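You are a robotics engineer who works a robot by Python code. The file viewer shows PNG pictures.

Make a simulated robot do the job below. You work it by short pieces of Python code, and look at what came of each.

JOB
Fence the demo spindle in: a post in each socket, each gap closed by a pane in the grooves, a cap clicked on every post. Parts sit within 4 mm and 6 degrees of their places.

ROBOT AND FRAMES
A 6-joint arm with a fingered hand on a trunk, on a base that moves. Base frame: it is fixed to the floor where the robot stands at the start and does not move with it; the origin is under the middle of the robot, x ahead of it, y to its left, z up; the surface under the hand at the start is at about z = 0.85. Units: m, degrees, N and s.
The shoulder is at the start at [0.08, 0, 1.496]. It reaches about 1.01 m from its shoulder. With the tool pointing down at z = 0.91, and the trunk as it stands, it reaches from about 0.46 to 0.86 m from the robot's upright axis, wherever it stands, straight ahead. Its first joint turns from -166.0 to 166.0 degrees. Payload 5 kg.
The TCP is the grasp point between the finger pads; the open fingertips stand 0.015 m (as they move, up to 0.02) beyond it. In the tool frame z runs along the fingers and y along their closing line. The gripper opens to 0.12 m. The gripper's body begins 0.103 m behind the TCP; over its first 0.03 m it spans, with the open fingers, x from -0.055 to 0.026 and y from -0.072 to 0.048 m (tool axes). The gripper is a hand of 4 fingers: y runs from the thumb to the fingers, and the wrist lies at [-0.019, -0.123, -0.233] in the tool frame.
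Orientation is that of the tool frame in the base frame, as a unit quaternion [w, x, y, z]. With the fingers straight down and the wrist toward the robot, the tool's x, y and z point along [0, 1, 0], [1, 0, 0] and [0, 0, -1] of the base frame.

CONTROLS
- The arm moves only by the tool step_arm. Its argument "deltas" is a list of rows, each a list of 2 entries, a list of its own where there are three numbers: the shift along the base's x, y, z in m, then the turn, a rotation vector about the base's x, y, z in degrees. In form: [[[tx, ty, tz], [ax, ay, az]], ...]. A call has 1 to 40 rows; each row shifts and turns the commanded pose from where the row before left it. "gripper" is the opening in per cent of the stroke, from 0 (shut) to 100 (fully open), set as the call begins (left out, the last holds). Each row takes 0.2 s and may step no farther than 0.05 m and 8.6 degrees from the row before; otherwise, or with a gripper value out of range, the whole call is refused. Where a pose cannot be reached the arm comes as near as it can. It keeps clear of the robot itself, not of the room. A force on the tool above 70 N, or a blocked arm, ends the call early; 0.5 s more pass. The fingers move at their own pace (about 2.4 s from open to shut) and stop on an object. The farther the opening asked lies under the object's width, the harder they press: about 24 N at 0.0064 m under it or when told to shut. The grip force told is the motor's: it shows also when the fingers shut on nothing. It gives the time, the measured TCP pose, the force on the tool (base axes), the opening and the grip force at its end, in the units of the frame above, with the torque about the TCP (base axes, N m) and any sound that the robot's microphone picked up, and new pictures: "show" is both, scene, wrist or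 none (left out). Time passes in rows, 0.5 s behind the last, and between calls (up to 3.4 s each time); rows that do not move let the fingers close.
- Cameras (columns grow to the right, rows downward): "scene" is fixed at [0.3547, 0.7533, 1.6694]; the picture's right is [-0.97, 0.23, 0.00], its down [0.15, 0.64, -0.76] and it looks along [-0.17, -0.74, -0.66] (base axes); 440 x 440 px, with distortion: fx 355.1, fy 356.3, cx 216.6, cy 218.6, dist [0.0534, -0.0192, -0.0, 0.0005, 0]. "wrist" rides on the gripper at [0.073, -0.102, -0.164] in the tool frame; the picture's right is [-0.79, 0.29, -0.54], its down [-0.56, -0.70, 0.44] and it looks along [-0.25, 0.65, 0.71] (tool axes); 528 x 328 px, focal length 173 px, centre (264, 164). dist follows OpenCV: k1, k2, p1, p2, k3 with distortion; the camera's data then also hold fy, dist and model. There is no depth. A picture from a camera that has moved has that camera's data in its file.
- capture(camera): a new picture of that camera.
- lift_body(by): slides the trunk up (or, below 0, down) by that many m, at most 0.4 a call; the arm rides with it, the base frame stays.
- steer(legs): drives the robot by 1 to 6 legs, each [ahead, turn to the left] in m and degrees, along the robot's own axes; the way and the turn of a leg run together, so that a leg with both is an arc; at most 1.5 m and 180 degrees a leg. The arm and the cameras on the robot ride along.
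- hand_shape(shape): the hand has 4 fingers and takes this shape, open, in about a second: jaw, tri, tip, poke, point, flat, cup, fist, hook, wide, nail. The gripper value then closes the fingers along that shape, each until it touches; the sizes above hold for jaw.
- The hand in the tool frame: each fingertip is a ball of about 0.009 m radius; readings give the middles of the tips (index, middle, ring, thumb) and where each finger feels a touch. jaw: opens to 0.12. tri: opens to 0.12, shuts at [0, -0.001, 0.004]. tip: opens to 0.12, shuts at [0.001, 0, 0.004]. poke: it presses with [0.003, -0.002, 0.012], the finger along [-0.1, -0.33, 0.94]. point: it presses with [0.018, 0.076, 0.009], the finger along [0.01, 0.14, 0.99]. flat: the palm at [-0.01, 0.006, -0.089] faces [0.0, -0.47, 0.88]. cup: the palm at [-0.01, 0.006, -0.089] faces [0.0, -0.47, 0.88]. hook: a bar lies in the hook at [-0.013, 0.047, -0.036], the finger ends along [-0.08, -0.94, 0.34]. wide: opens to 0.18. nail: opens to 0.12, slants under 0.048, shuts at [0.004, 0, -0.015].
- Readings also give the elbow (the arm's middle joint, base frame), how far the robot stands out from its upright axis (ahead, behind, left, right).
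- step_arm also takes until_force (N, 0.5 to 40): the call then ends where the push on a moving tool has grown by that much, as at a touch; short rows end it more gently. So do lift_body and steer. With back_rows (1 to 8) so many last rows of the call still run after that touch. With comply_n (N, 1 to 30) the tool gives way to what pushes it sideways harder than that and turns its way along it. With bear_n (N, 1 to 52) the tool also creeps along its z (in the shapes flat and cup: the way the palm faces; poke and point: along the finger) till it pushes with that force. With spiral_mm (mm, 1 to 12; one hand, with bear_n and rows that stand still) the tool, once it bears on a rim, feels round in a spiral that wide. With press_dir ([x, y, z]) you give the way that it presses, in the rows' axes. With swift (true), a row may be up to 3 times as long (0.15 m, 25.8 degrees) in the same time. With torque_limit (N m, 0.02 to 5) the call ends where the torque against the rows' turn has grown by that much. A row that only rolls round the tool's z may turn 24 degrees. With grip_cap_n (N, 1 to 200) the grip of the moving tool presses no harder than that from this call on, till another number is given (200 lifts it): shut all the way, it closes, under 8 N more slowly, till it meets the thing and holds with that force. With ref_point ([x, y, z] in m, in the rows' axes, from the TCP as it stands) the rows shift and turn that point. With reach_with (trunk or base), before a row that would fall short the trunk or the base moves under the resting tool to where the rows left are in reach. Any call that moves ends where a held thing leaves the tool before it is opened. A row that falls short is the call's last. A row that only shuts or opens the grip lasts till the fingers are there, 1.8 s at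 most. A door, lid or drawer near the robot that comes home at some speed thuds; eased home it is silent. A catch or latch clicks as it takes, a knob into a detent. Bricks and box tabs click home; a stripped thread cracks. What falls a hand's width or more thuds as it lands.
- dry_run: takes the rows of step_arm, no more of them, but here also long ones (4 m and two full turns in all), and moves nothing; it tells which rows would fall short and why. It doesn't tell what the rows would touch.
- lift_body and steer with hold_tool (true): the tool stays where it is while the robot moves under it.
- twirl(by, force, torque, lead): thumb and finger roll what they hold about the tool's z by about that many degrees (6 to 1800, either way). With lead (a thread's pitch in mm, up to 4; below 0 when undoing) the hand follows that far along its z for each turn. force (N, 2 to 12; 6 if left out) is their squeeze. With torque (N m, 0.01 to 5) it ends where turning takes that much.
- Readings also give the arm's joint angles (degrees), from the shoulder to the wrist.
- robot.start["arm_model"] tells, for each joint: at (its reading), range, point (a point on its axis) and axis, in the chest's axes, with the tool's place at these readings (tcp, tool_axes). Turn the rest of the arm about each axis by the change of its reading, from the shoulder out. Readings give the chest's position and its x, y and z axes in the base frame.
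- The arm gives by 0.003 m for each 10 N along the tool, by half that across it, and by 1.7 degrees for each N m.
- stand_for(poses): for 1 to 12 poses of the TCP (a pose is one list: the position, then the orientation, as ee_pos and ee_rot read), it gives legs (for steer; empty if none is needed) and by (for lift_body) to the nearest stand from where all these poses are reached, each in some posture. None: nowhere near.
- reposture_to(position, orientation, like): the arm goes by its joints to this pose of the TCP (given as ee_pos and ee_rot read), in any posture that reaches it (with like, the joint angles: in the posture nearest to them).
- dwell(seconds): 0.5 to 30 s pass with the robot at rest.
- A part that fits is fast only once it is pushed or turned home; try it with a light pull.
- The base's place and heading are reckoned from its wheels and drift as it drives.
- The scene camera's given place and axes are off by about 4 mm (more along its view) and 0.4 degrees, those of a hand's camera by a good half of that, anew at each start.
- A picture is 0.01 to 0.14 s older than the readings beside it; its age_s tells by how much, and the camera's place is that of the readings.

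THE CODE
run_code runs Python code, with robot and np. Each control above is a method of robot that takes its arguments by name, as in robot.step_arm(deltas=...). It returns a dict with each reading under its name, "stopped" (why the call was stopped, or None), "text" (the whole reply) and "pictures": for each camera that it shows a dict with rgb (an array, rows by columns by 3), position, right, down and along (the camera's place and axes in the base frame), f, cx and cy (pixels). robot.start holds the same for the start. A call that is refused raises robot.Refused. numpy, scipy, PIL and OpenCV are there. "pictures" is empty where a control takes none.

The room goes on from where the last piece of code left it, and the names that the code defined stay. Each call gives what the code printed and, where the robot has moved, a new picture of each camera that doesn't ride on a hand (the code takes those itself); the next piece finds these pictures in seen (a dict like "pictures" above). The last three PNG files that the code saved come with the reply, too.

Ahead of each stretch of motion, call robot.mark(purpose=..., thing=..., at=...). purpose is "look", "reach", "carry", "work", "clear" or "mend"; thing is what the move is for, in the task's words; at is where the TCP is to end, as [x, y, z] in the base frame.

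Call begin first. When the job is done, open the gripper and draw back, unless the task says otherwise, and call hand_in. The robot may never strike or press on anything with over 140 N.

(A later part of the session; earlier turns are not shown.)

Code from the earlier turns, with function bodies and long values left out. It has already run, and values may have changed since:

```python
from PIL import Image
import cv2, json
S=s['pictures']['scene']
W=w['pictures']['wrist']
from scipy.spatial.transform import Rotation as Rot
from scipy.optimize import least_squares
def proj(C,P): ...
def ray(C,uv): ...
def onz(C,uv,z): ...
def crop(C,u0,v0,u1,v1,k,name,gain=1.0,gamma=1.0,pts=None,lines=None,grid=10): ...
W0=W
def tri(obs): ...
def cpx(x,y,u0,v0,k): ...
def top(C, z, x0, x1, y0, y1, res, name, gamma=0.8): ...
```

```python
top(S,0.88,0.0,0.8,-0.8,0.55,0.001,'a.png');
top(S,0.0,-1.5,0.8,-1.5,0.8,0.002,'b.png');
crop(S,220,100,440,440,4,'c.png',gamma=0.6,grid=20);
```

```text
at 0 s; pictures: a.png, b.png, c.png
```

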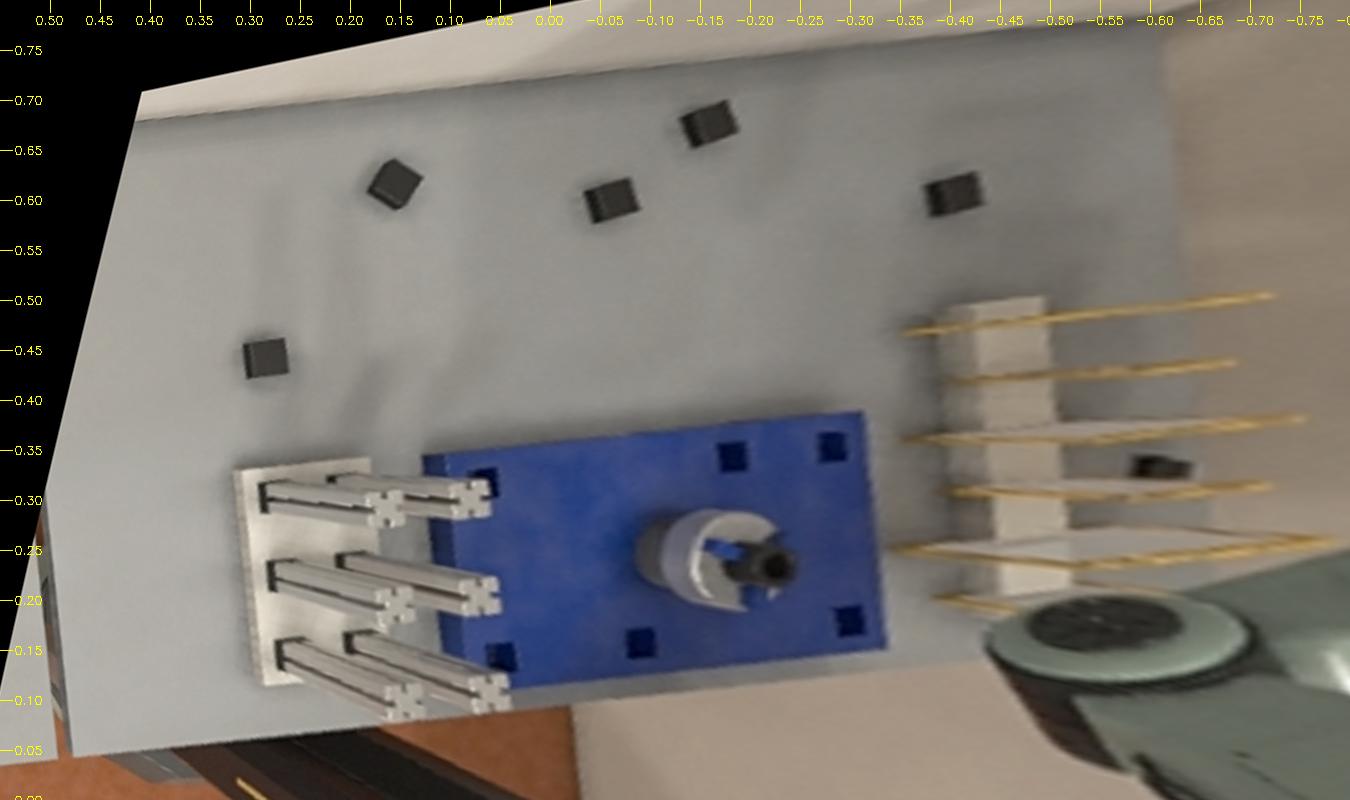

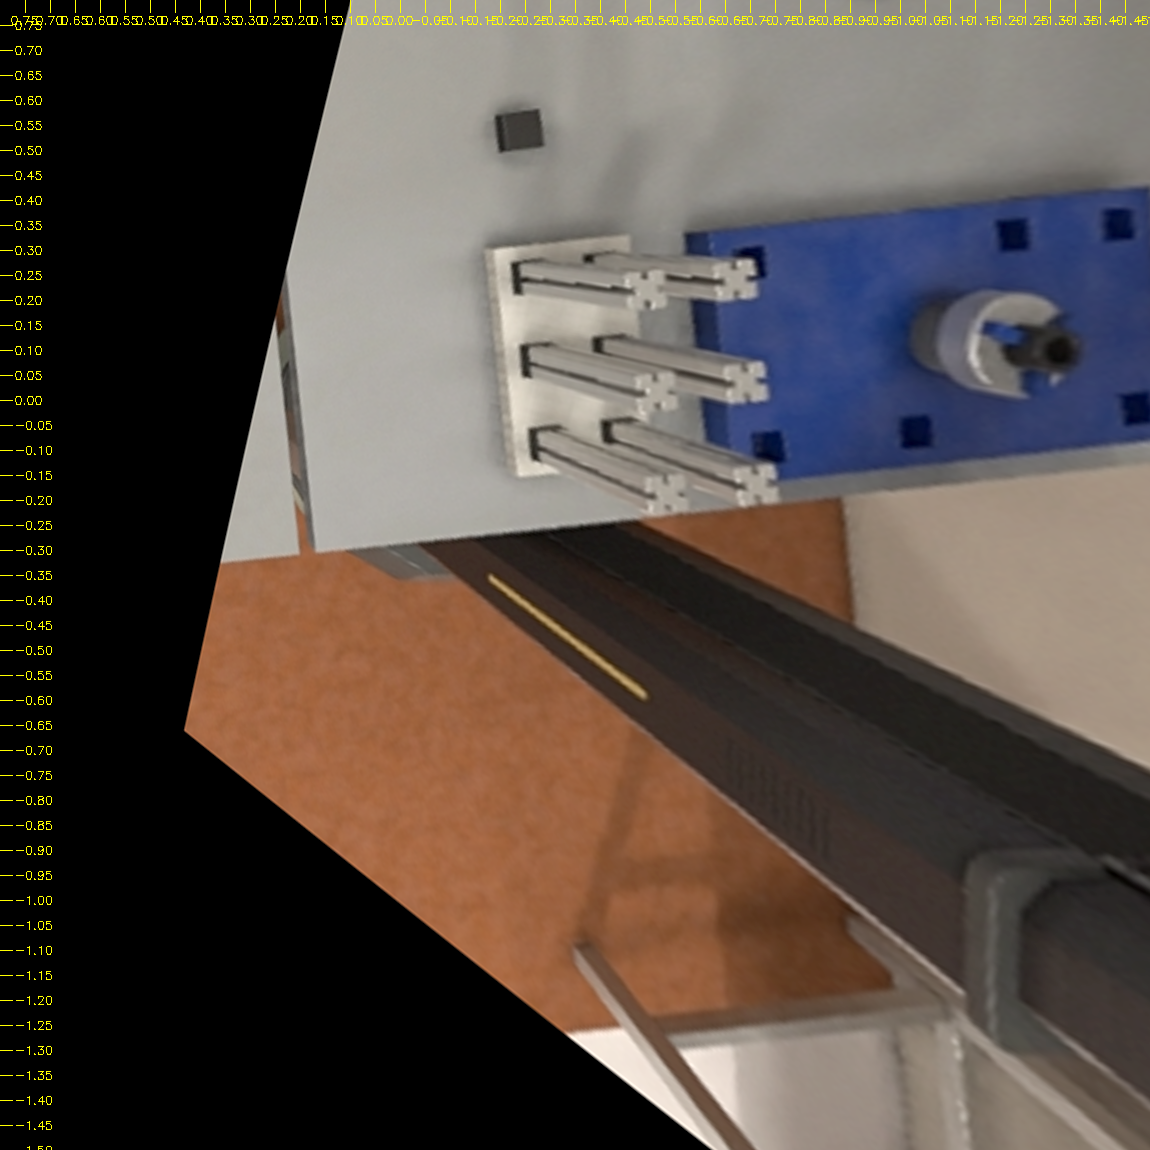

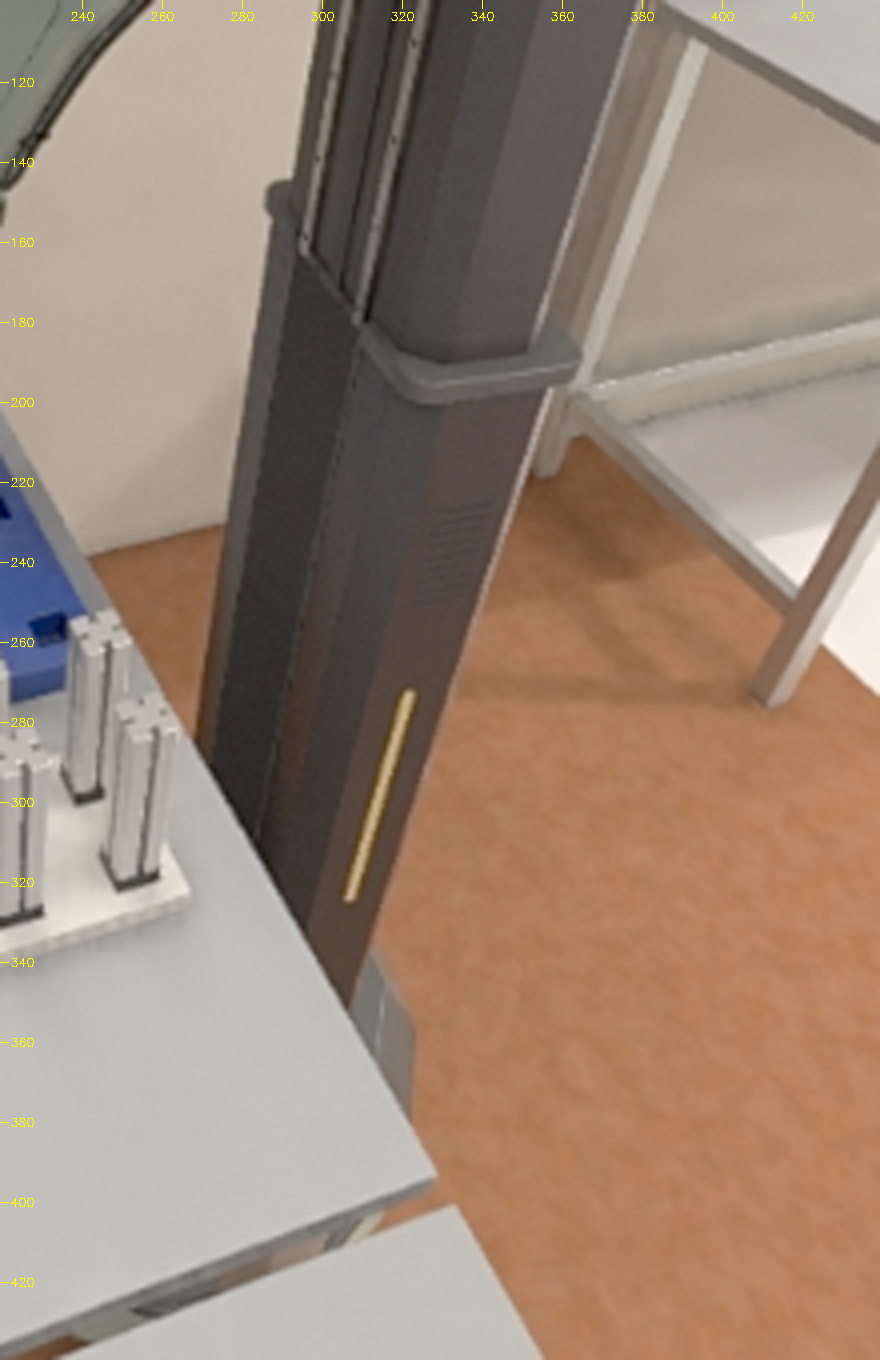

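```python
AM=robot.start['arm_model']
q0=np.array(AM['at']); PT=np.array(AM['point']); AX=np.array(AM['axis']); RG=np.array(AM['range'])
T0p=np.array(AM['tcp']); T0R=np.array(AM['tool_axes']).T
def fk(q,full=False):
    R=np.eye(3); t=np.zeros(3); pts=[]
    for i in range(7):
        pts.append(R@PT[i]+t)
        if i==2: continue
        a=AX[i]/np.linalg.norm(AX[i])
        Ri=Rot.from_rotvec(a*np.radians(q[i]-q0[i])).as_matrix()
        t=R@(PT[i]-Ri@PT[i])+t; R=R@Ri
    if full: return R@T0p+t,R@T0R,np.array(pts)
    return R@T0p+t,R@T0R
def Rz(a): return Rot.from_euler('z',a,degrees=True).as_matrix()
RD=np.array([[0,1,0],[1,0,0],[0,0,-1.]]).T
def Rt(yaw): return Rz(yaw)@RD
idx=[0,1,3,4,5,6]
def ik(p,R,seed=None):
    seed=q0 if seed is None else seed
    def f(x):
        q=np.zeros(7);q[idx]=x;a,b=fk(q)
        return np.r_[(a-p)*100,Rot.from_matrix(b@R.T).as_rotvec()*20]
    r=least_squares(f,seed[idx],method='lm');q=np.zeros(7);q[idx]=r.x
    return q,np.linalg.norm(r.fun)
print(np.linalg.norm(PT[3]-PT[1]),np.linalg.norm(PT[5]-PT[3]), T0R.T@(PT[5]-T0p),T0R.T@AX[6])
for zs in (1.56,1.496,1.40):
  print('shoulder',zs)
  for z in (0.865,1.0,1.17):
    for r_ in (0.25,0.3,0.35,0.4,0.45,0.5,0.6,0.7,0.8,0.9):
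        q,e=ik(np.array([r_,0,z-zs]),Rt(0),np.array([0,10,0,90,0,-100,0.]))
        print(z,r_,q.round(0),round(e,2),'elbow z',round(fk(q,True)[2][3][2]+zs,2))
# posts
tops=[(203,352),(272,565),(490,278),(590,478),(768,208),(872,397)]
feet=[None,(315,950),(480,665),(590,865),(742,590),(852,778)]
for z in (0.99,1.0,1.01,1.02): print(z,[onz(S,cpx(*t,160,235,9),z)[:2].round(3) for t in tops])
for z in (0.865,0.87): print(z,[onz(S,cpx(*t,160,235,9),z)[:2].round(3) for t in feet if t])
print('tray',[onz(S,cpx(*t,160,235,9),0.87)[:2].round(3) for t in [(108,643),(228,1022),(968,790)]],onz(S,cpx(232,1060,160,235,9),0.85))
print('cap6',onz(S,cpx(552,365,100,120,11),0.86), 'cap5',onz(S,(408/3-.33,1047/3-.33),0.863))
print('walls',[onz(S,(a/3-.33,b/3-.33),0.85)[:2] for a,b in [(107,497),(380,462),(480,440),(50,1300),(987,1185),(725,716)]])
```

```text
0.40894749051681434 0.34206620704185325 [-0.0194 -0.1228 -0.233 ] [0.     0.6019 0.7986]
shoulder 1.56
0.865 0.25 [ 23. -45.   0. 116.  22. -39. -36.] 0.0 elbow z 1.24
0.865 0.3 [ 11. -38.   0. 115.  11. -40. -17.] 0.0 elbow z 1.22
0.865 0.35 [  8. -32.   0. 112.   7. -44. -11.] 0.0 elbow z 1.19
0.865 0.4 [  6. -25.   0. 108.   5. -47.  -8.] 0.0 elbow z 1.17
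0.865 0.45 [  5. -18.   0. 104.   4. -49.  -6.] 0.0 elbow z 1.16
0.865 0.5 [  4. -11.   0.  98.   3. -50.  -5.] 0.0 elbow z 1.15
0.865 0.6 [  3.   3.   0.  84.   2. -50.  -4.] 0.0 elbow z 1.16
0.865 0.7 [  2.  19.   0.  63.   2. -44.  -3.] 0.0 elbow z 1.19
0.865 0.8 [  2.  47.   0.  12.   3. -21.  -4.] 0.39 elbow z 1.31
0.865 0.9 [  1.  49.   0.  12.  -3. -15.   3.] 7.6 elbow z 1.32
1.0 0.25 [ 23. -50.   0. 141.  16. -56. -27.] 0.0 elbow z 1.27
1.0 0.3 [ 11. -42.   0. 139.   8. -61. -13.] 0.0 elbow z 1.23
1.0 0.35 [  8. -33.   0. 136.   5. -66.  -8.] 0.0 elbow z 1.2
1.0 0.4 [  6. -25.   0. 131.   4. -69.  -6.] 0.0 elbow z 1.18
1.0 0.45 [  5. -18.   0. 126.   3. -72.  -5.] 0.0 elbow z 1.16
1.0 0.5 [  4. -10.   0. 120.   2. -73.  -4.] 0.0 elbow z 1.15
1.0 0.6 [  3.   4.   0. 106.   2. -73.  -3.] 0.0 elbow z 1.16
1.0 0.7 [  2.  17.   0.  87.   1. -68.  -2.] 0.0 elbow z 1.18
1.0 0.8 [  2.  33.   0.  62.   1. -58.  -2.] 0.0 elbow z 1.24
1.0 0.9 [  1.  59.   0.  12.   1. -31.  -2.] 1.54 elbow z 1.38
1.17 0.25 [ 23. -42.   0. 169.  13. -91. -18.] 0.0 elbow z 1.23
1.17 0.3 [ 11. -29.   0. 165.   7. -99.  -8.] 0.0 elbow z 1.19
1.17 0.35 [   8.  -19.    0.  160.    5. -104.   -5.] 0.0 elbow z 1.16
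1.17 0.4 [   6.  -10.    0.  154.    4. -107.   -4.] 0.0 elbow z 1.15
1.17 0.45 [   5.   -3.    0.  147.    3. -107.   -3.] 0.0 elbow z 1.15
1.17 0.5 [   4.    3.    0.  140.    2. -106.   -2.] 0.0 elbow z 1.16
1.17 0.6 [   3.   15.    0.  123.    2. -101.   -2.] 0.0 elbow z 1.18
1.17 0.7 [  2.  26.   0. 104.   1. -94.  -2.] 0.0 elbow z 1.21
1.17 0.8 [  2.  39.   0.  82.   1. -83.  -2.] 0.0 elbow z 1.27
1.17 0.9 [  2.  56.   0.  48.   1. -66.  -2.] 0.0 elbow z 1.36
shoulder 1.496
0.865 0.25 [ 23. -48.   0. 128.  18. -47. -31.] 0.0 elbow z 1.2
0.865 0.3 [ 11. -41.   0. 126.   9. -50. -15.] 0.0 elbow z 1.16
0.865 0.35 [  8. -33.   0. 124.   6. -54.  -9.] 0.0 elbow z 1.13
0.865 0.4 [  6. -26.   0. 120.   4. -57.  -7.] 0.0 elbow z 1.11
0.865 0.45 [  5. -19.   0. 115.   3. -60.  -5.] 0.0 elbow z 1.1
0.865 0.5 [  4. -12.   0. 110.   3. -61.  -4.] 0.0 elbow z 1.09
0.865 0.6 [  3.   2.   0.  95.   2. -61.  -3.] 0.0 elbow z 1.09
0.865 0.7 [  2.  17.   0.  76.   2. -56.  -3.] 0.0 elbow z 1.12
0.865 0.8 [  2.  35.   0.  46.   2. -45.  -3.] 0.0 elbow z 1.19
0.865 0.9 [  1.  53.   0.  12.  -0. -22.  -0.] 4.4 elbow z 1.28
1.0 0.25 [ 23. -51.   0. 151.  15. -67. -24.] 0.0 elbow z 1.21
1.0 0.3 [ 11. -41.   0. 149.   7. -72. -11.] 0.0 elbow z 1.16
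1.0 0.35 [  8. -31.   0. 146.   5. -78.  -7.] 0.0 elbow z 1.13
1.0 0.4 [  6. -22.   0. 141.   3. -82.  -5.] 0.0 elbow z 1.1
1.0 0.45 [  5. -14.   0. 135.   3. -84.  -4.] 0.0 elbow z 1.09
1.0 0.5 [  4.  -7.   0. 129.   2. -85.  -3.] 0.0 elbow z 1.09
1.0 0.6 [  3.   6.   0. 114.   2. -83.  -2.] 0.0 elbow z 1.1
1.0 0.7 [  2.  20.   0.  95.   1. -78.  -2.] 0.0 elbow z 1.13
1.0 0.8 [  2.  34.   0.  71.   1. -68.  -2.] 0.0 elbow z 1.18
1.0 0.9 [  2.  58.   0.  26.   1. -46.  -2.] 0.0 elbow z 1.31
1.17 0.25 [  23.  -22.    0.  179.   16. -122.  -10.] 0.0 elbow z 1.1
1.17 0.3 [  11.  -10.    0.  174.    9. -126.   -4.] 0.0 elbow z 1.09
1.17 0.35 [   8.   -3.    0.  167.    6. -127.   -3.] 0.0 elbow z 1.09
1.17 0.4 [   6.    3.    0.  160.    4. -125.   -2.] 0.0 elbow z 1.09
1.17 0.45 [   5.    8.    0.  152.    3. -123.   -2.] 0.0 elbow z 1.1
1.17 0.5 [   4.   13.    0.  144.    3. -119.   -2.] 0.0 elbow z 1.11
1.17 0.6 [   3.   22.    0.  127.    2. -112.   -2.] 0.0 elbow z 1.13
1.17 0.7 [   2.   32.    0.  108.    1. -102.   -1.] 0.0 elbow z 1.17
1.17 0.8 [  2.  43.   0.  85.   1. -91.  -1.] 0.0 elbow z 1.22
1.17 0.9 [  2.  58.   0.  53.   1. -74.  -2.] 0.0 elbow z 1.32
shoulder 1.4
0.865 0.25 [ 23. -51.   0. 145.  15. -60. -26.] 0.0 elbow z 1.11
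0.865 0.3 [ 11. -42.   0. 143.   8. -65. -12.] 0.0 elbow z 1.07
0.865 0.35 [  8. -33.   0. 140.   5. -70.  -8.] 0.0 elbow z 1.04
0.865 0.4 [  6. -24.   0. 135.   4. -74.  -6.] 0.0 elbow z 1.01
0.865 0.45 [  5. -17.   0. 130.   3. -76.  -4.] 0.0 elbow z 1.0
0.865 0.5 [  4.  -9.   0. 124.   2. -78.  -4.] 0.0 elbow z 0.99
0.865 0.6 [  3.   5.   0. 109.   2. -77.  -3.] 0.0 elbow z 1.0
0.865 0.7 [  2.  18.   0.  91.   1. -72.  -2.] 0.0 elbow z 1.03
0.865 0.8 [  2.  33.   0.  66.   1. -62.  -2.] 0.0 elbow z 1.08
0.865 0.9 [  2.  61.   0.  12.   1. -35.  -2.] 0.71 elbow z 1.24
1.0 0.25 [ 23. -44.   0. 167.  13. -88. -19.] 0.0 elbow z 1.08
1.0 0.3 [ 11. -31.   0. 164.   7. -96.  -8.] 0.0 elbow z 1.03
1.0 0.35 [   8.  -21.    0.  159.    5. -101.   -5.] 0.0 elbow z 1.01
1.0 0.4 [   6.  -12.    0.  153.    4. -104.   -4.] 0.0 elbow z 0.99
1.0 0.45 [   5.   -5.    0.  146.    3. -105.   -3.] 0.0 elbow z 0.99
1.0 0.5 [   4.    2.    0.  139.    2. -104.   -2.] 0.0 elbow z 0.99
1.0 0.6 [  3.  14.   0. 122.   2. -99.  -2.] 0.0 elbow z 1.01
1.0 0.7 [  2.  25.   0. 104.   1. -92.  -2.] 0.0 elbow z 1.05
1.0 0.8 [  2.  38.   0.  81.   1. -82.  -2.] 0.0 elbow z 1.1
1.0 0.9 [  2.  55.   0.  47.   1. -65.  -2.] 0.0 elbow z 1.2
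1.17 0.25 [-157. -102.    0.  192.  -17. -122.  152.] 0.98 elbow z 1.44
1.17 0.3 [  11.   44.    0.  181.  -40. -191.  -49.] 0.0 elbow z 1.13
1.17 0.35 [   8.   32.    0.  172.   19. -166.   13.] 0.0 elbow z 1.08
1.17 0.4 [   6.   29.    0.  163.    8. -155.    3.] 0.0 elbow z 1.06
1.17 0.45 [   5.   29.    0.  155.    5. -146.    0.] 0.0 elbow z 1.06
1.17 0.5 [   4.   30.    0.  146.    3. -139.   -0.] 0.0 elbow z 1.07
1.17 0.6 [   3.   35.    0.  129.    2. -127.   -1.] 0.0 elbow z 1.09
1.17 0.7 [   2.   42.    0.  109.    1. -114.   -1.] 0.0 elbow z 1.12
1.17 0.8 [   2.   51.    0.   87.    1. -101.   -1.] 0.0 elbow z 1.18
1.17 0.9 [  2.  65.   0.  56.   1. -84.  -1.] 0.0 elbow z 1.26
0.99 [array([0.308, 0.174]), array([0.301, 0.248]), array([0.225, 0.165]), array([0.214, 0.239]), array([0.141, 0.157]), array([0.133, 0.23 ])]
1.0 [array([0.308, 0.182]), array([0.302, 0.255]), array([0.227, 0.174]), array([0.217, 0.247]), array([0.144, 0.166]), array([0.137, 0.238])]
1.01 [array([0.309, 0.191]), array([0.303, 0.262]), array([0.229, 0.183]), array([0.219, 0.254]), array([0.147, 0.175]), array([0.14 , 0.245])]
1.02 [array([0.31 , 0.199]), array([0.304, 0.27 ]), array([0.231, 0.191]), array([0.221, 0.262]), array([0.15 , 0.184]), array([0.143, 0.253])]
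0.865 [array([0.301, 0.283]), array([0.237, 0.204]), array([0.222, 0.275]), array([0.154, 0.196]), array([0.141, 0.265])]
0.87 [array([0.302, 0.286]), array([0.238, 0.207]), array([0.222, 0.278]), array([0.155, 0.199]), array([0.143, 0.268])]
tray [array([0.344, 0.175]), array([0.328, 0.301]), array([0.112, 0.279])] [0.3281 0.3009 0.85  ]
cap6 [ 0.3306 -0.6503  0.86  ] cap5 [0.4441 0.271  0.863 ]
walls [array([ 0.8039, -0.668 ]), array([ 0.4316, -0.6822]), array([ 0.281 , -0.7142]), array([0.6918, 0.3912]), array([0.0333, 0.4692]), array([ 0.0839, -0.0508])]
at 0 s; pictures: none, as the robot has not moved
```

```python
TH=5.9
def Rl(yaw,lean=0,pitch=0):  # lean about tool y (closing line): + moves the wrist toward tool +x
    return Rt(yaw)@Rot.from_euler('y',-lean,degrees=True).as_matrix()@Rot.from_euler('x',pitch,degrees=True).as_matrix()
WR=T0R.T@(PT[5]-T0p); A7=T0R.T@AX[6]
print((Rl(0,30)@WR))
L1=np.linalg.norm(PT[3]-PT[1]);L2=np.linalg.norm(PT[5]-PT[3])
e1=(PT[3]-PT[1])/L1;e2=(PT[5]-PT[3])/L2; off=np.degrees(np.arccos(e1@e2))-q0[3]
print('elbow offset',off)
def quick(Sh,p,R):
    w=np.array(p)+R@WR-Sh; d=np.linalg.norm(w); rho=np.hypot(*w[:2])
    c=(d*d-L1*L1-L2*L2)/(2*L1*L2)
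    if c>1: return -100*(d-L1-L2)-10,0,0
    el=np.arccos(max(c,-1)); a=np.arctan2(rho,-w[2])-np.arctan2(L2*np.sin(el),L1+L2*np.cos(el))
    h=np.r_[w[:2]/rho,0]; E=L1*(h*np.sin(a)+np.array([0,0,-np.cos(a)]))
    f=(w-E)/L2; f=Rot.from_rotvec(np.cross(h,[0,0,1])*np.radians(-2.0)).apply(f) if False else f
    wp=np.degrees(np.arccos(f@(R@A7)))
    return np.degrees(el)-off,wp,E[2]+Sh[2]
print(quick(np.array([.08,0,1.496]),[.46,-.34,1.136],Rt(0)))
print(quick(np.array([.08,0,1.56]),[.45,0,1.17],Rt(0)),quick(np.array([.08,0,1.56]),[.8,0,1.17],Rt(0)),quick(np.array([.08,0,1.56]),[.8,0,1.0],Rt(0)))
```

```text
[-0.1228  0.0997  0.2115]
elbow offset -11.93619082761029
(np.float64(117.02268942397859), np.float64(106.88518860171716), np.float64(1.1350864395978715))
(np.float64(147.02228618982022), np.float64(100.41966992239256), np.float64(1.1513719771665678)) (np.float64(81.56708341185285), np.float64(76.6467117295016), np.float64(1.2658397105333983)) (np.float64(61.98011628918172), np.float64(51.727620027926214), np.float64(1.2406829118309488))
at 0 s; pictures: none, as the robot has not moved
```

```python
SK=dict(A=(.354,-.281),B=(.3435,-.182),C=(.318,.066),D=(.143,.049),E=(.157,-.090),F=(.179,-.299))
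SK={k:np.array(v) for k,v in SK.items()}
mid=lambda a,b:(SK[a]+SK[b])/2
keys=[('p1',(.481,-.465,.96),TH,30),('p2',(.426,-.47,.96),TH,0),('p3',(.37,-.476,.96),TH,0),('p6',(.205,-.49,.96),TH,0),('p6h',(.205,-.49,1.14),TH,0),
('T1',(.30,.27,1.0),TH,0),('T1h',(.30,.27,1.06),TH,0),('T6',(.143,.253,1.06),TH,0),('D',(*SK['D'],1.06),TH,0),('E',(*SK['E'],1.06),TH,0),
('AB',(*mid('A','B'),1.14),TH,0),('BC',(*mid('C','B'),1.14),TH,0),('DE',(*mid('D','E'),1.14),TH,0),('EF',(*mid('F','E'),1.14),TH,0),
('CD',(*mid('C','D'),1.14),TH+90,30),('CD-',(*mid('C','D'),1.14),TH-90,-30),('FA',(*mid('F','A'),1.14),TH-90,0),('FA-20',(*mid('F','A'),1.14),TH-90,-20),('FA+',(*mid('F','A'),1.14),TH+90,30)]
for Sh in [(-.22,0,1.55),(-.22,-.13,1.55),(-.24,-.13,1.55),(-.24,-.2,1.55),(-.24,-.13,1.52)]:
    print(Sh)
    print('  '.join('%s:%d/%d'%(n,*quick(np.array(Sh),p,Rl(y,l))[:2]) for n,p,y,l in keys))
```

```text
(-0.22, 0, 1.55)
p1:-12/0  p2:-15/0  p3:-12/0  p6:53/69  p6h:78/92  T1:95/68  T1h:102/77  T6:125/85  D:136/78  E:131/83  AB:98/88  BC:114/89  DE:144/96  EF:129/101  CD:124/103  CD-:126/105  FA:105/101  FA-20:116/87  FA+:82/117
(-0.22, -0.13, 1.55)
p1:41/28  p2:34/48  p3:54/58  p6:83/74  p6h:103/98  T1:78/66  T1h:85/75  T6:109/87  D:131/82  E:134/78  AB:108/88  BC:115/89  DE:143/96  EF:139/97  CD:124/93  CD-:113/113  FA:111/110  FA-20:123/96  FA+:101/114
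(-0.24, -0.13, 1.55)
p1:29/22  p2:14/39  p3:48/55  p6:80/72  p6h:100/96  T1:74/65  T1h:82/73  T6:107/86  D:129/81  E:132/79  AB:105/87  BC:111/87  DE:140/95  EF:137/97  CD:121/92  CD-:110/111  FA:107/109  FA-20:119/95  FA+:98/113
(-0.24, -0.2, 1.55)
p1:43/31  p2:45/50  p3:62/58  p6:91/72  p6h:110/97  T1:60/61  T1h:69/70  T6:96/85  D:123/84  E:130/79  AB:107/86  BC:109/87  DE:136/96  EF:139/95  CD:118/87  CD-:101/113  FA:107/114  FA-20:120/100  FA+:105/110
(-0.24, -0.13, 1.52)
p1:40/31  p2:34/50  p3:54/60  p6:84/76  p6h:102/100  T1:78/69  T1h:85/77  T6:110/90  D:132/87  E:135/85  AB:107/91  BC:113/92  DE:143/102  EF:139/103  CD:124/97  CD-:113/114  FA:109/113  FA-20:122/99  FA+:100/115
at 0 s; pictures: none, as the robot has not moved
```

```python
LOG=[]
def show(r,keys=('time_s','ee_pos','ee_rot','contact_force','torque','grip_width','grip_force')):
    global cur
    cur=r; LOG.append(r)
    print({k:r.get(k) for k in keys},'STOP:',r['stopped'])
robot.mark(purpose='reach',thing='stand for the posts and panes',at=[0.15,-0.44,1.19])
r=robot.lift_body(by=0.055); print(r['text'])
r=robot.steer(legs=[[-0.11,0]]); print(r['text']); cur=r
WP=[W0]
def wcap():
    w=robot.capture(camera='wrist')['pictures']['wrist']; w['ee']=(np.array(cur['ee_pos']),np.array(cur['ee_rot'])); WP.append(w); return w
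w=wcap()
Image.fromarray(w['rgb']).resize((1584,984),Image.LANCZOS).save('w.png')
crop(r['pictures']['scene'],220,200,440,440,4,'c.png',gamma=0.6,grid=20);
```

```text
time_s: 1.3
ee_pos: [0.4599, -0.3406, 1.1906]
ee_rot: [0.0, 0.707, 0.707, 0.001]
contact_force: [0.7, 0.1, 0.1]
torque: [0.01, -0.01, -0.02]
grip_width: 0.1197
grip_force: 0.1
shape: jaw
fingertips: [[0.0075, 0.0676, 0.0043], [-0.0144, 0.0679, 0.0044], [-0.0357, 0.0687, -0.0006], [0.0002, -0.0691, 0.0017]]
joint angles: [54.5, 22.8, 0.0, 116.9, 32.0, -112.6, -34.8]
elbow: [0.1897, -0.1582, 1.1918]
trunk travel left (down, up): [-0.83, 0.01]
robot x, y, heading: [0.0042, 0.0031, 0.0]
stands out: [0.552, 0.296, 0.338, 0.416]
chest position: [-0.0, -0.0006, 1.5502]
chest axes: [[1.0, 0.0, 0.0], [0.0, 1.0, 0.0001], [0.0, -0.0001, 1.0]]
time_s: 3.1
ee_pos: [0.3489, -0.341, 1.1925]
ee_rot: [0.0, 0.706, 0.708, 0.001]
contact_force: [0.2, -0.4, 0.0]
torque: [-0.04, 0.0, -0.02]
grip_width: 0.1197
grip_force: 0.0
shape: jaw
fingertips: [[0.0075, 0.0676, 0.0043], [-0.0144, 0.0679, 0.0044], [-0.0357, 0.0687, -0.0006], [0.0002, -0.0691, 0.0017]]
joint angles: [54.5, 22.9, 0.0, 117.0, 32.0, -112.6, -34.7]
elbow: [0.08, -0.1577, 1.1902]
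trunk travel left (down, up): [-0.83, 0.01]
robot x, y, heading: [-0.1065, 0.0013, 0.2]
stands out: [0.553, 0.296, 0.338, 0.416]
chest position: [-0.1092, 0.0001, 1.551]
chest axes: [[1.0, 0.0012, -0.0006], [-0.0012, 1.0, 0.0001], [0.0006, -0.0001, 1.0]]
at 3 s; pictures: scene, w.png, c.png
```

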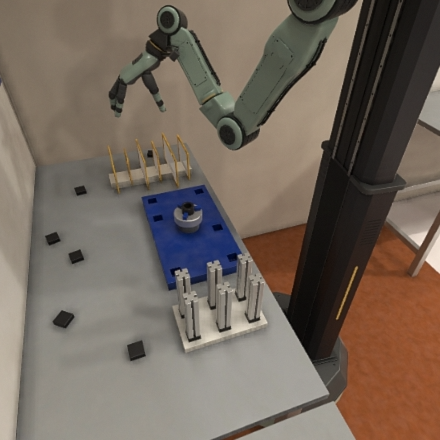

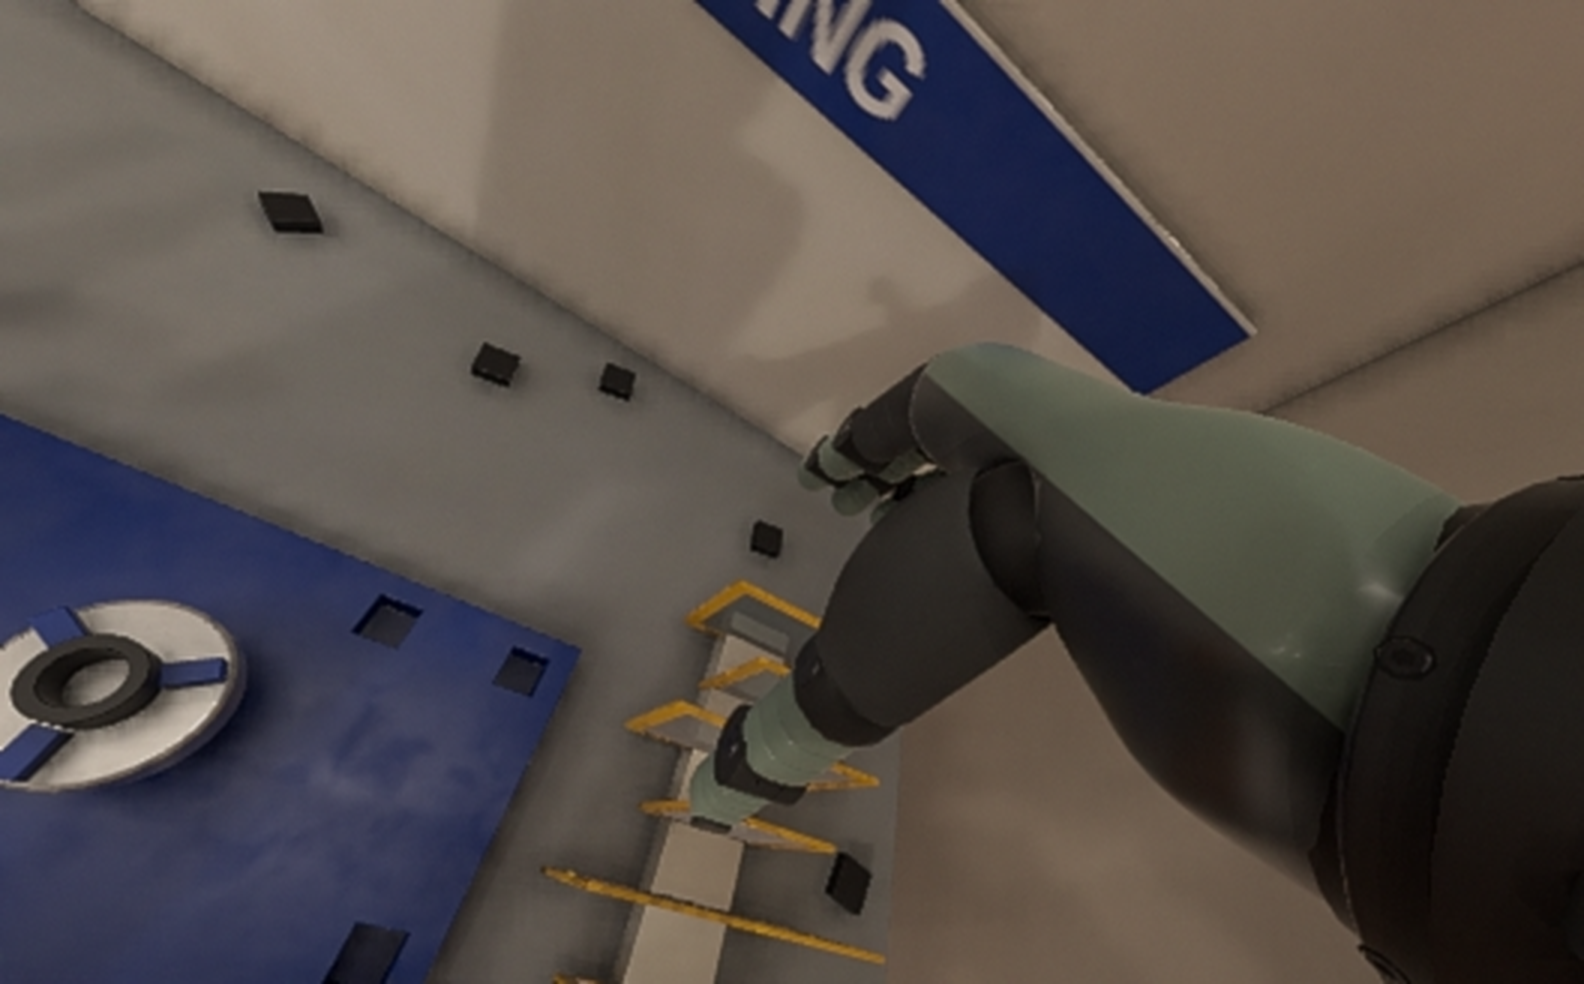

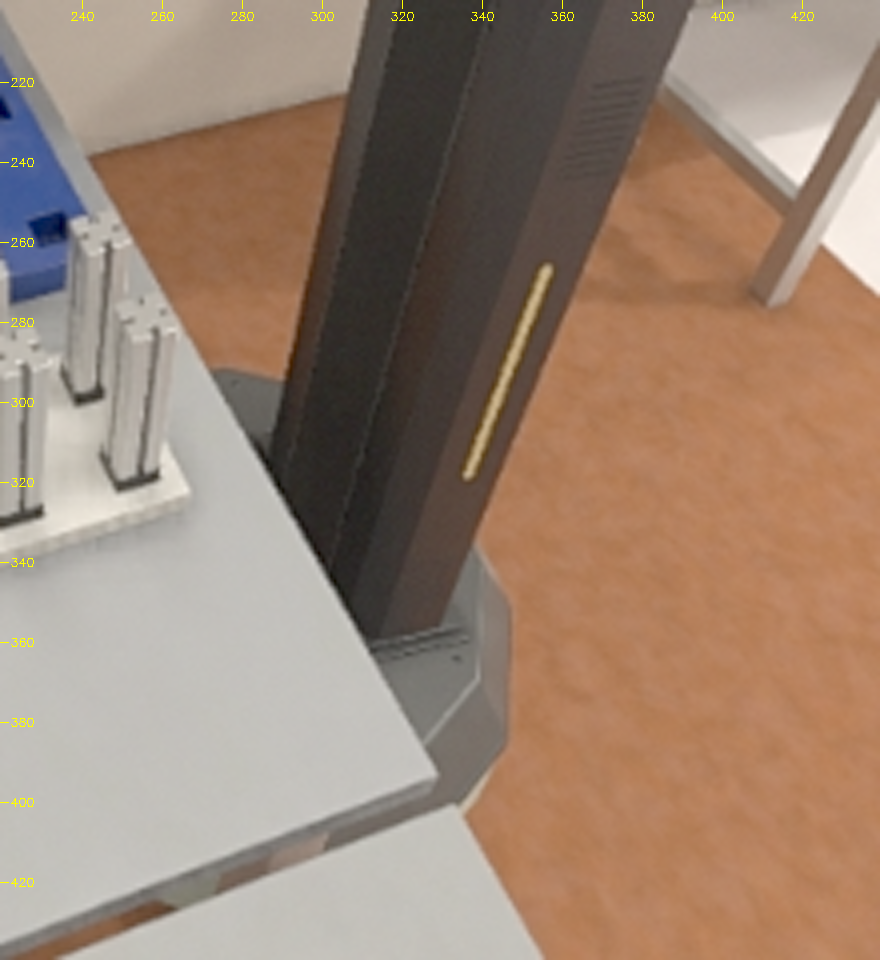

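```python
S1=r['pictures']['scene']
robot.mark(purpose='reach',thing='stand for the posts and panes',at=[0.349,-0.341,1.192])
r=robot.steer(legs=[[-0.12,54],[-0.12,-54]],hold_tool=True); print(r['text']); cur=r
w=wcap()
Image.fromarray(w['rgb']).resize((1584,984),Image.LANCZOS).save('w.png')
crop(r['pictures']['scene'],100,120,205,205,11,'c.png');
```

```text
time_s: 19.0
ee_pos: [0.36, -0.3297, 1.1919]
ee_rot: [0.0, 0.703, 0.711, 0.0]
contact_force: [-0.1, -0.4, -0.1]
torque: [0.03, 0.04, -0.01]
grip_width: 0.1197
grip_force: 0.1
shape: jaw
fingertips: [[0.0075, 0.0676, 0.0043], [-0.0144, 0.0679, 0.0044], [-0.0357, 0.0687, -0.0006], [0.0002, -0.0691, 0.0017]]
joint angles: [28.7, 32.2, 0.0, 99.6, 16.9, -98.0, -21.2]
elbow: [-0.0117, -0.2213, 1.2287]
trunk travel left (down, up): [-0.83, 0.01]
robot x, y, heading: [-0.311, -0.0992, 0.5]
stands out: [0.759, 0.296, 0.338, 0.338]
chest position: [-0.3114, -0.1024, 1.5515]
chest axes: [[0.9999, 0.0113, -0.0002], [-0.0113, 0.9999, 0.0001], [0.0002, -0.0001, 1.0]]
at 19 s; pictures: scene, w.png, c.png
```

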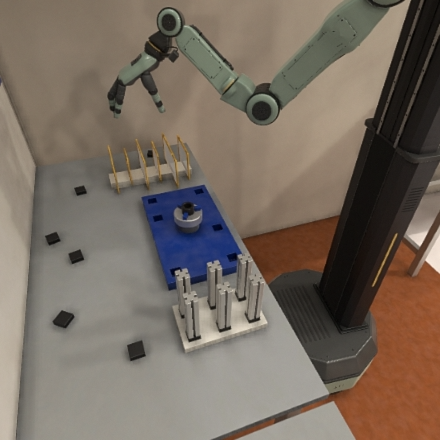

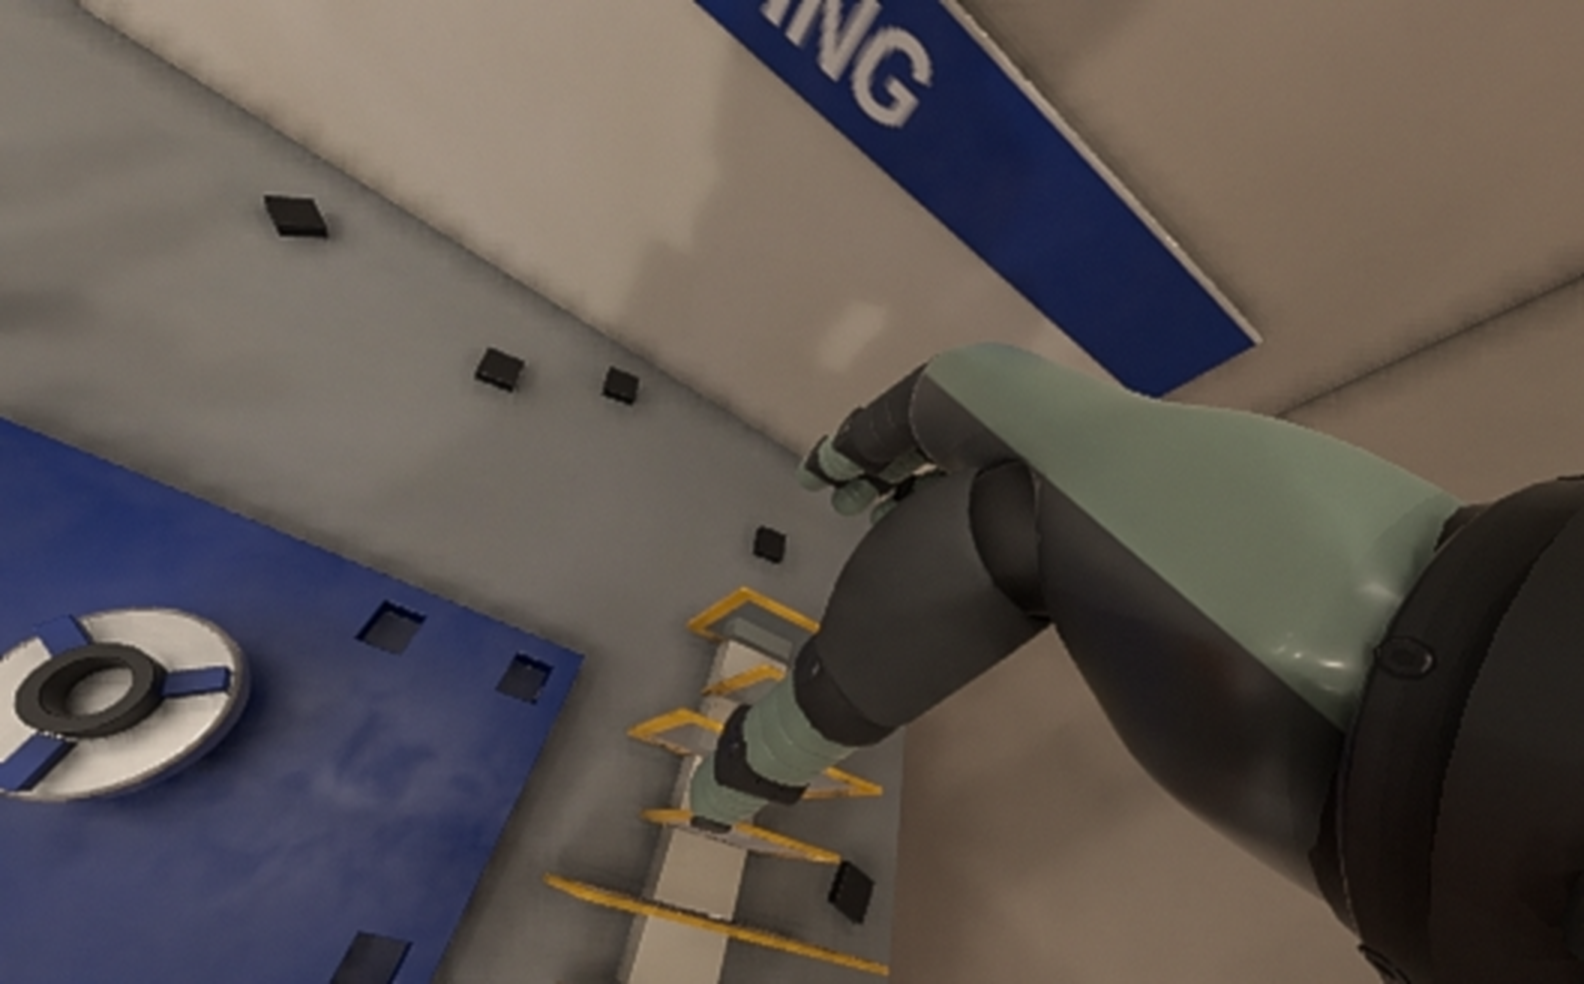

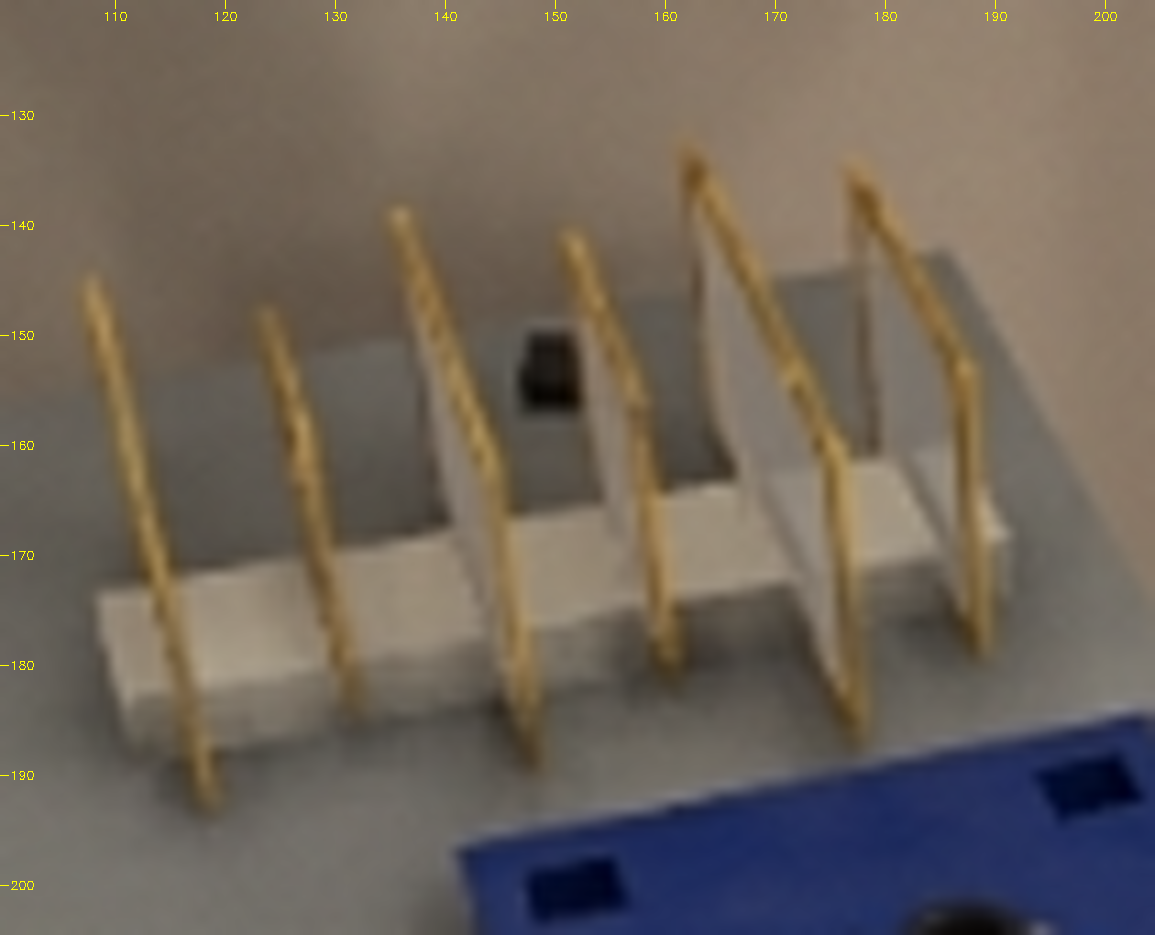

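```python
def q2R(q): return Rot.from_quat([q[1],q[2],q[3],q[0]]).as_matrix()
def sync():
    global CP,CR
    CP=np.array(cur['ee_pos']); CR=q2R(cur['ee_rot'])
sync()
def plan(wps,vmax=0.042,wmax=7.5,blend=0.03,nmin=1,ease=True):
    """wps: list of (pos,R or None); rounded corners, eased ends"""
    P=[CP.copy()];Rs=[CR.copy()]
    for p,R in wps:
        P.append(np.array(p,float)); Rs.append(Rs[-1] if R is None else R)
    dense=[];dR=[]
    for i in range(len(P)-1):
        rv=Rot.from_matrix(Rs[i+1]@Rs[i].T).as_rotvec()
        L=max(np.linalg.norm(P[i+1]-P[i]),np.degrees(np.linalg.norm(rv))*vmax/wmax,1e-4); n=max(2,int(L/0.001))
        for t in np.arange(n)/n:
            dense.append(P[i]+t*(P[i+1]-P[i])); dR.append(Rot.from_rotvec(rv*t).as_matrix()@Rs[i])
    dense.append(P[-1]); dR.append(Rs[-1]); dense=np.array(dense); N=len(dense)
    h=int(blend/0.001); sm=dense.copy()
    for i in range(N):
        k=min(h,i,N-1-i); sm[i]=dense[i-k:i+k+1].mean(0)
    L=max(N*0.001,1e-3)
    n=max(nmin,int(np.ceil(L/vmax+(1.2 if ease and L>0.02 else 0))))
    while True:
        wts=np.ones(n)
        if ease and n>=3: wts[0]=wts[-1]=0.45
        if ease and n>=8: wts[1]=wts[-2]=0.85; wts[0]=wts[-1]=0.35
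        s=np.r_[0,np.cumsum(wts)]/wts.sum()*(N-1)
        ps=np.array([np.interp(s,np.arange(N),sm[:,j]) for j in range(3)]).T
        if len(P)==2:
            rv=Rot.from_matrix(Rs[1]@Rs[0].T).as_rotvec(); rs=[Rot.from_rotvec(rv*t/(N-1)).as_matrix()@Rs[0] for t in s]
        else: rs=[dR[int(round(t))] for t in s]
        rows=[[(ps[i+1]-ps[i]).tolist(),np.degrees(Rot.from_matrix(rs[i+1]@rs[i].T).as_rotvec()).tolist()] for i in range(n)]
        if max(np.linalg.norm(r[0]) for r in rows)<=min(0.049,vmax*1.15) and max(np.linalg.norm(r[1]) for r in rows)<=8.4: break
        n+=1
    return rows,P[-1],Rs[-1]
def brief(r):
    R=q2R(r['ee_rot']); yaw=np.degrees(np.arctan2(R[1,1],R[0,1]))
    print('t %.1f'%r['time_s'],'pos',r['ee_pos'],'yaw %.1f'%yaw,'z',R[:,2].round(3),'F',r['contact_force'],'T',r['torque'],'w',r['grip_width'],'gf',r['grip_force'],'| STOP:',r['stopped'])
    known=('time_s','ee_pos','ee_rot','contact_force','torque','grip_width','grip_force','shape','fingertips','joint angles','elbow','trunk travel','robot x','stands out','chest')
    for l in r['text'].split('\n'):
        if not l.startswith(known): print('    ',l)
def go(wps,still=0,vmax=0.042,blend=0.03,nmin=1,ease=True,**kw):
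    global cur,CP,CR
    rows,p,R=plan(wps,vmax=vmax,blend=blend,nmin=nmin,ease=ease)
    rows+= [[[0,0,0],[0,0,0]]]*still
    r=robot.step_arm(deltas=rows,**kw); cur=r; LOG.append(r)
    if r['stopped']: sync()
    else: CP,CR=p.copy(),R.copy()
    brief(r); print('     err mm',((np.array(r['ee_pos'])-p)*1000).round(1),'J',r['joint angles'])
    return r
def dry(wps):
    rows,p,R=plan(wps); r=robot.dry_run(deltas=rows); print(r['text'])
def wsave(w,name='w.png',gamma=0.8):
    im=cv2.resize(w['rgb'],None,fx=3,fy=3,interpolation=cv2.INTER_CUBIC); Image.fromarray(((im/255.)**gamma*255).astype(np.uint8)).save(name)
WP[-1]['stand']=1
dry([((0.15,0.184,1.08),Rt(TH))])
robot.mark(purpose='reach',thing='first post',at=[0.15,0.184,1.0])
go([((0.285,-0.15,1.15),Rt(2.5))],gripper=42); wsave(wcap(),'a.png')
go([((0.215,0.02,1.11),Rt(TH))]); wsave(wcap(),'b.png')
```

```text
every row is in reach
fingertips at the last pose, as now bent (base frame): [[0.215, 0.199, 1.075], [0.218, 0.177, 1.074], [0.22, 0.155, 1.08], [0.08, 0.177, 1.077]]
t 20.6 pos [0.2823, -0.1483, 1.1489] yaw 2.6 z [ 0.003 -0.006 -1.   ] F [0.0, 0.0, -0.2] T [0.04, -0.01, 0.02] w 0.0533 gf 0.1 | STOP: None
     joints allow a turn about the tool's z of: [70.0, -60.0]
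     err mm [-2.7  1.7 -1.1] J [10.9, 13.6, 0.0, 122.4, 7.4, -99.3, -9.2]
t 22.3 pos [0.213, 0.0202, 1.1094] yaw 5.5 z [ 0.002 -0.004 -1.   ] F [0.1, 0.1, -0.8] T [0.01, -0.02, -0.03] w 0.0508 gf 0.0 | STOP: None
     joints allow a turn about the tool's z of: [50.0, -70.0]
     err mm [-2.   0.2 -0.6] J [-15.0, 2.4, 0.0, 129.4, -6.3, -95.1, 7.4]
at 22 s; pictures: scene, a.png, b.png
```

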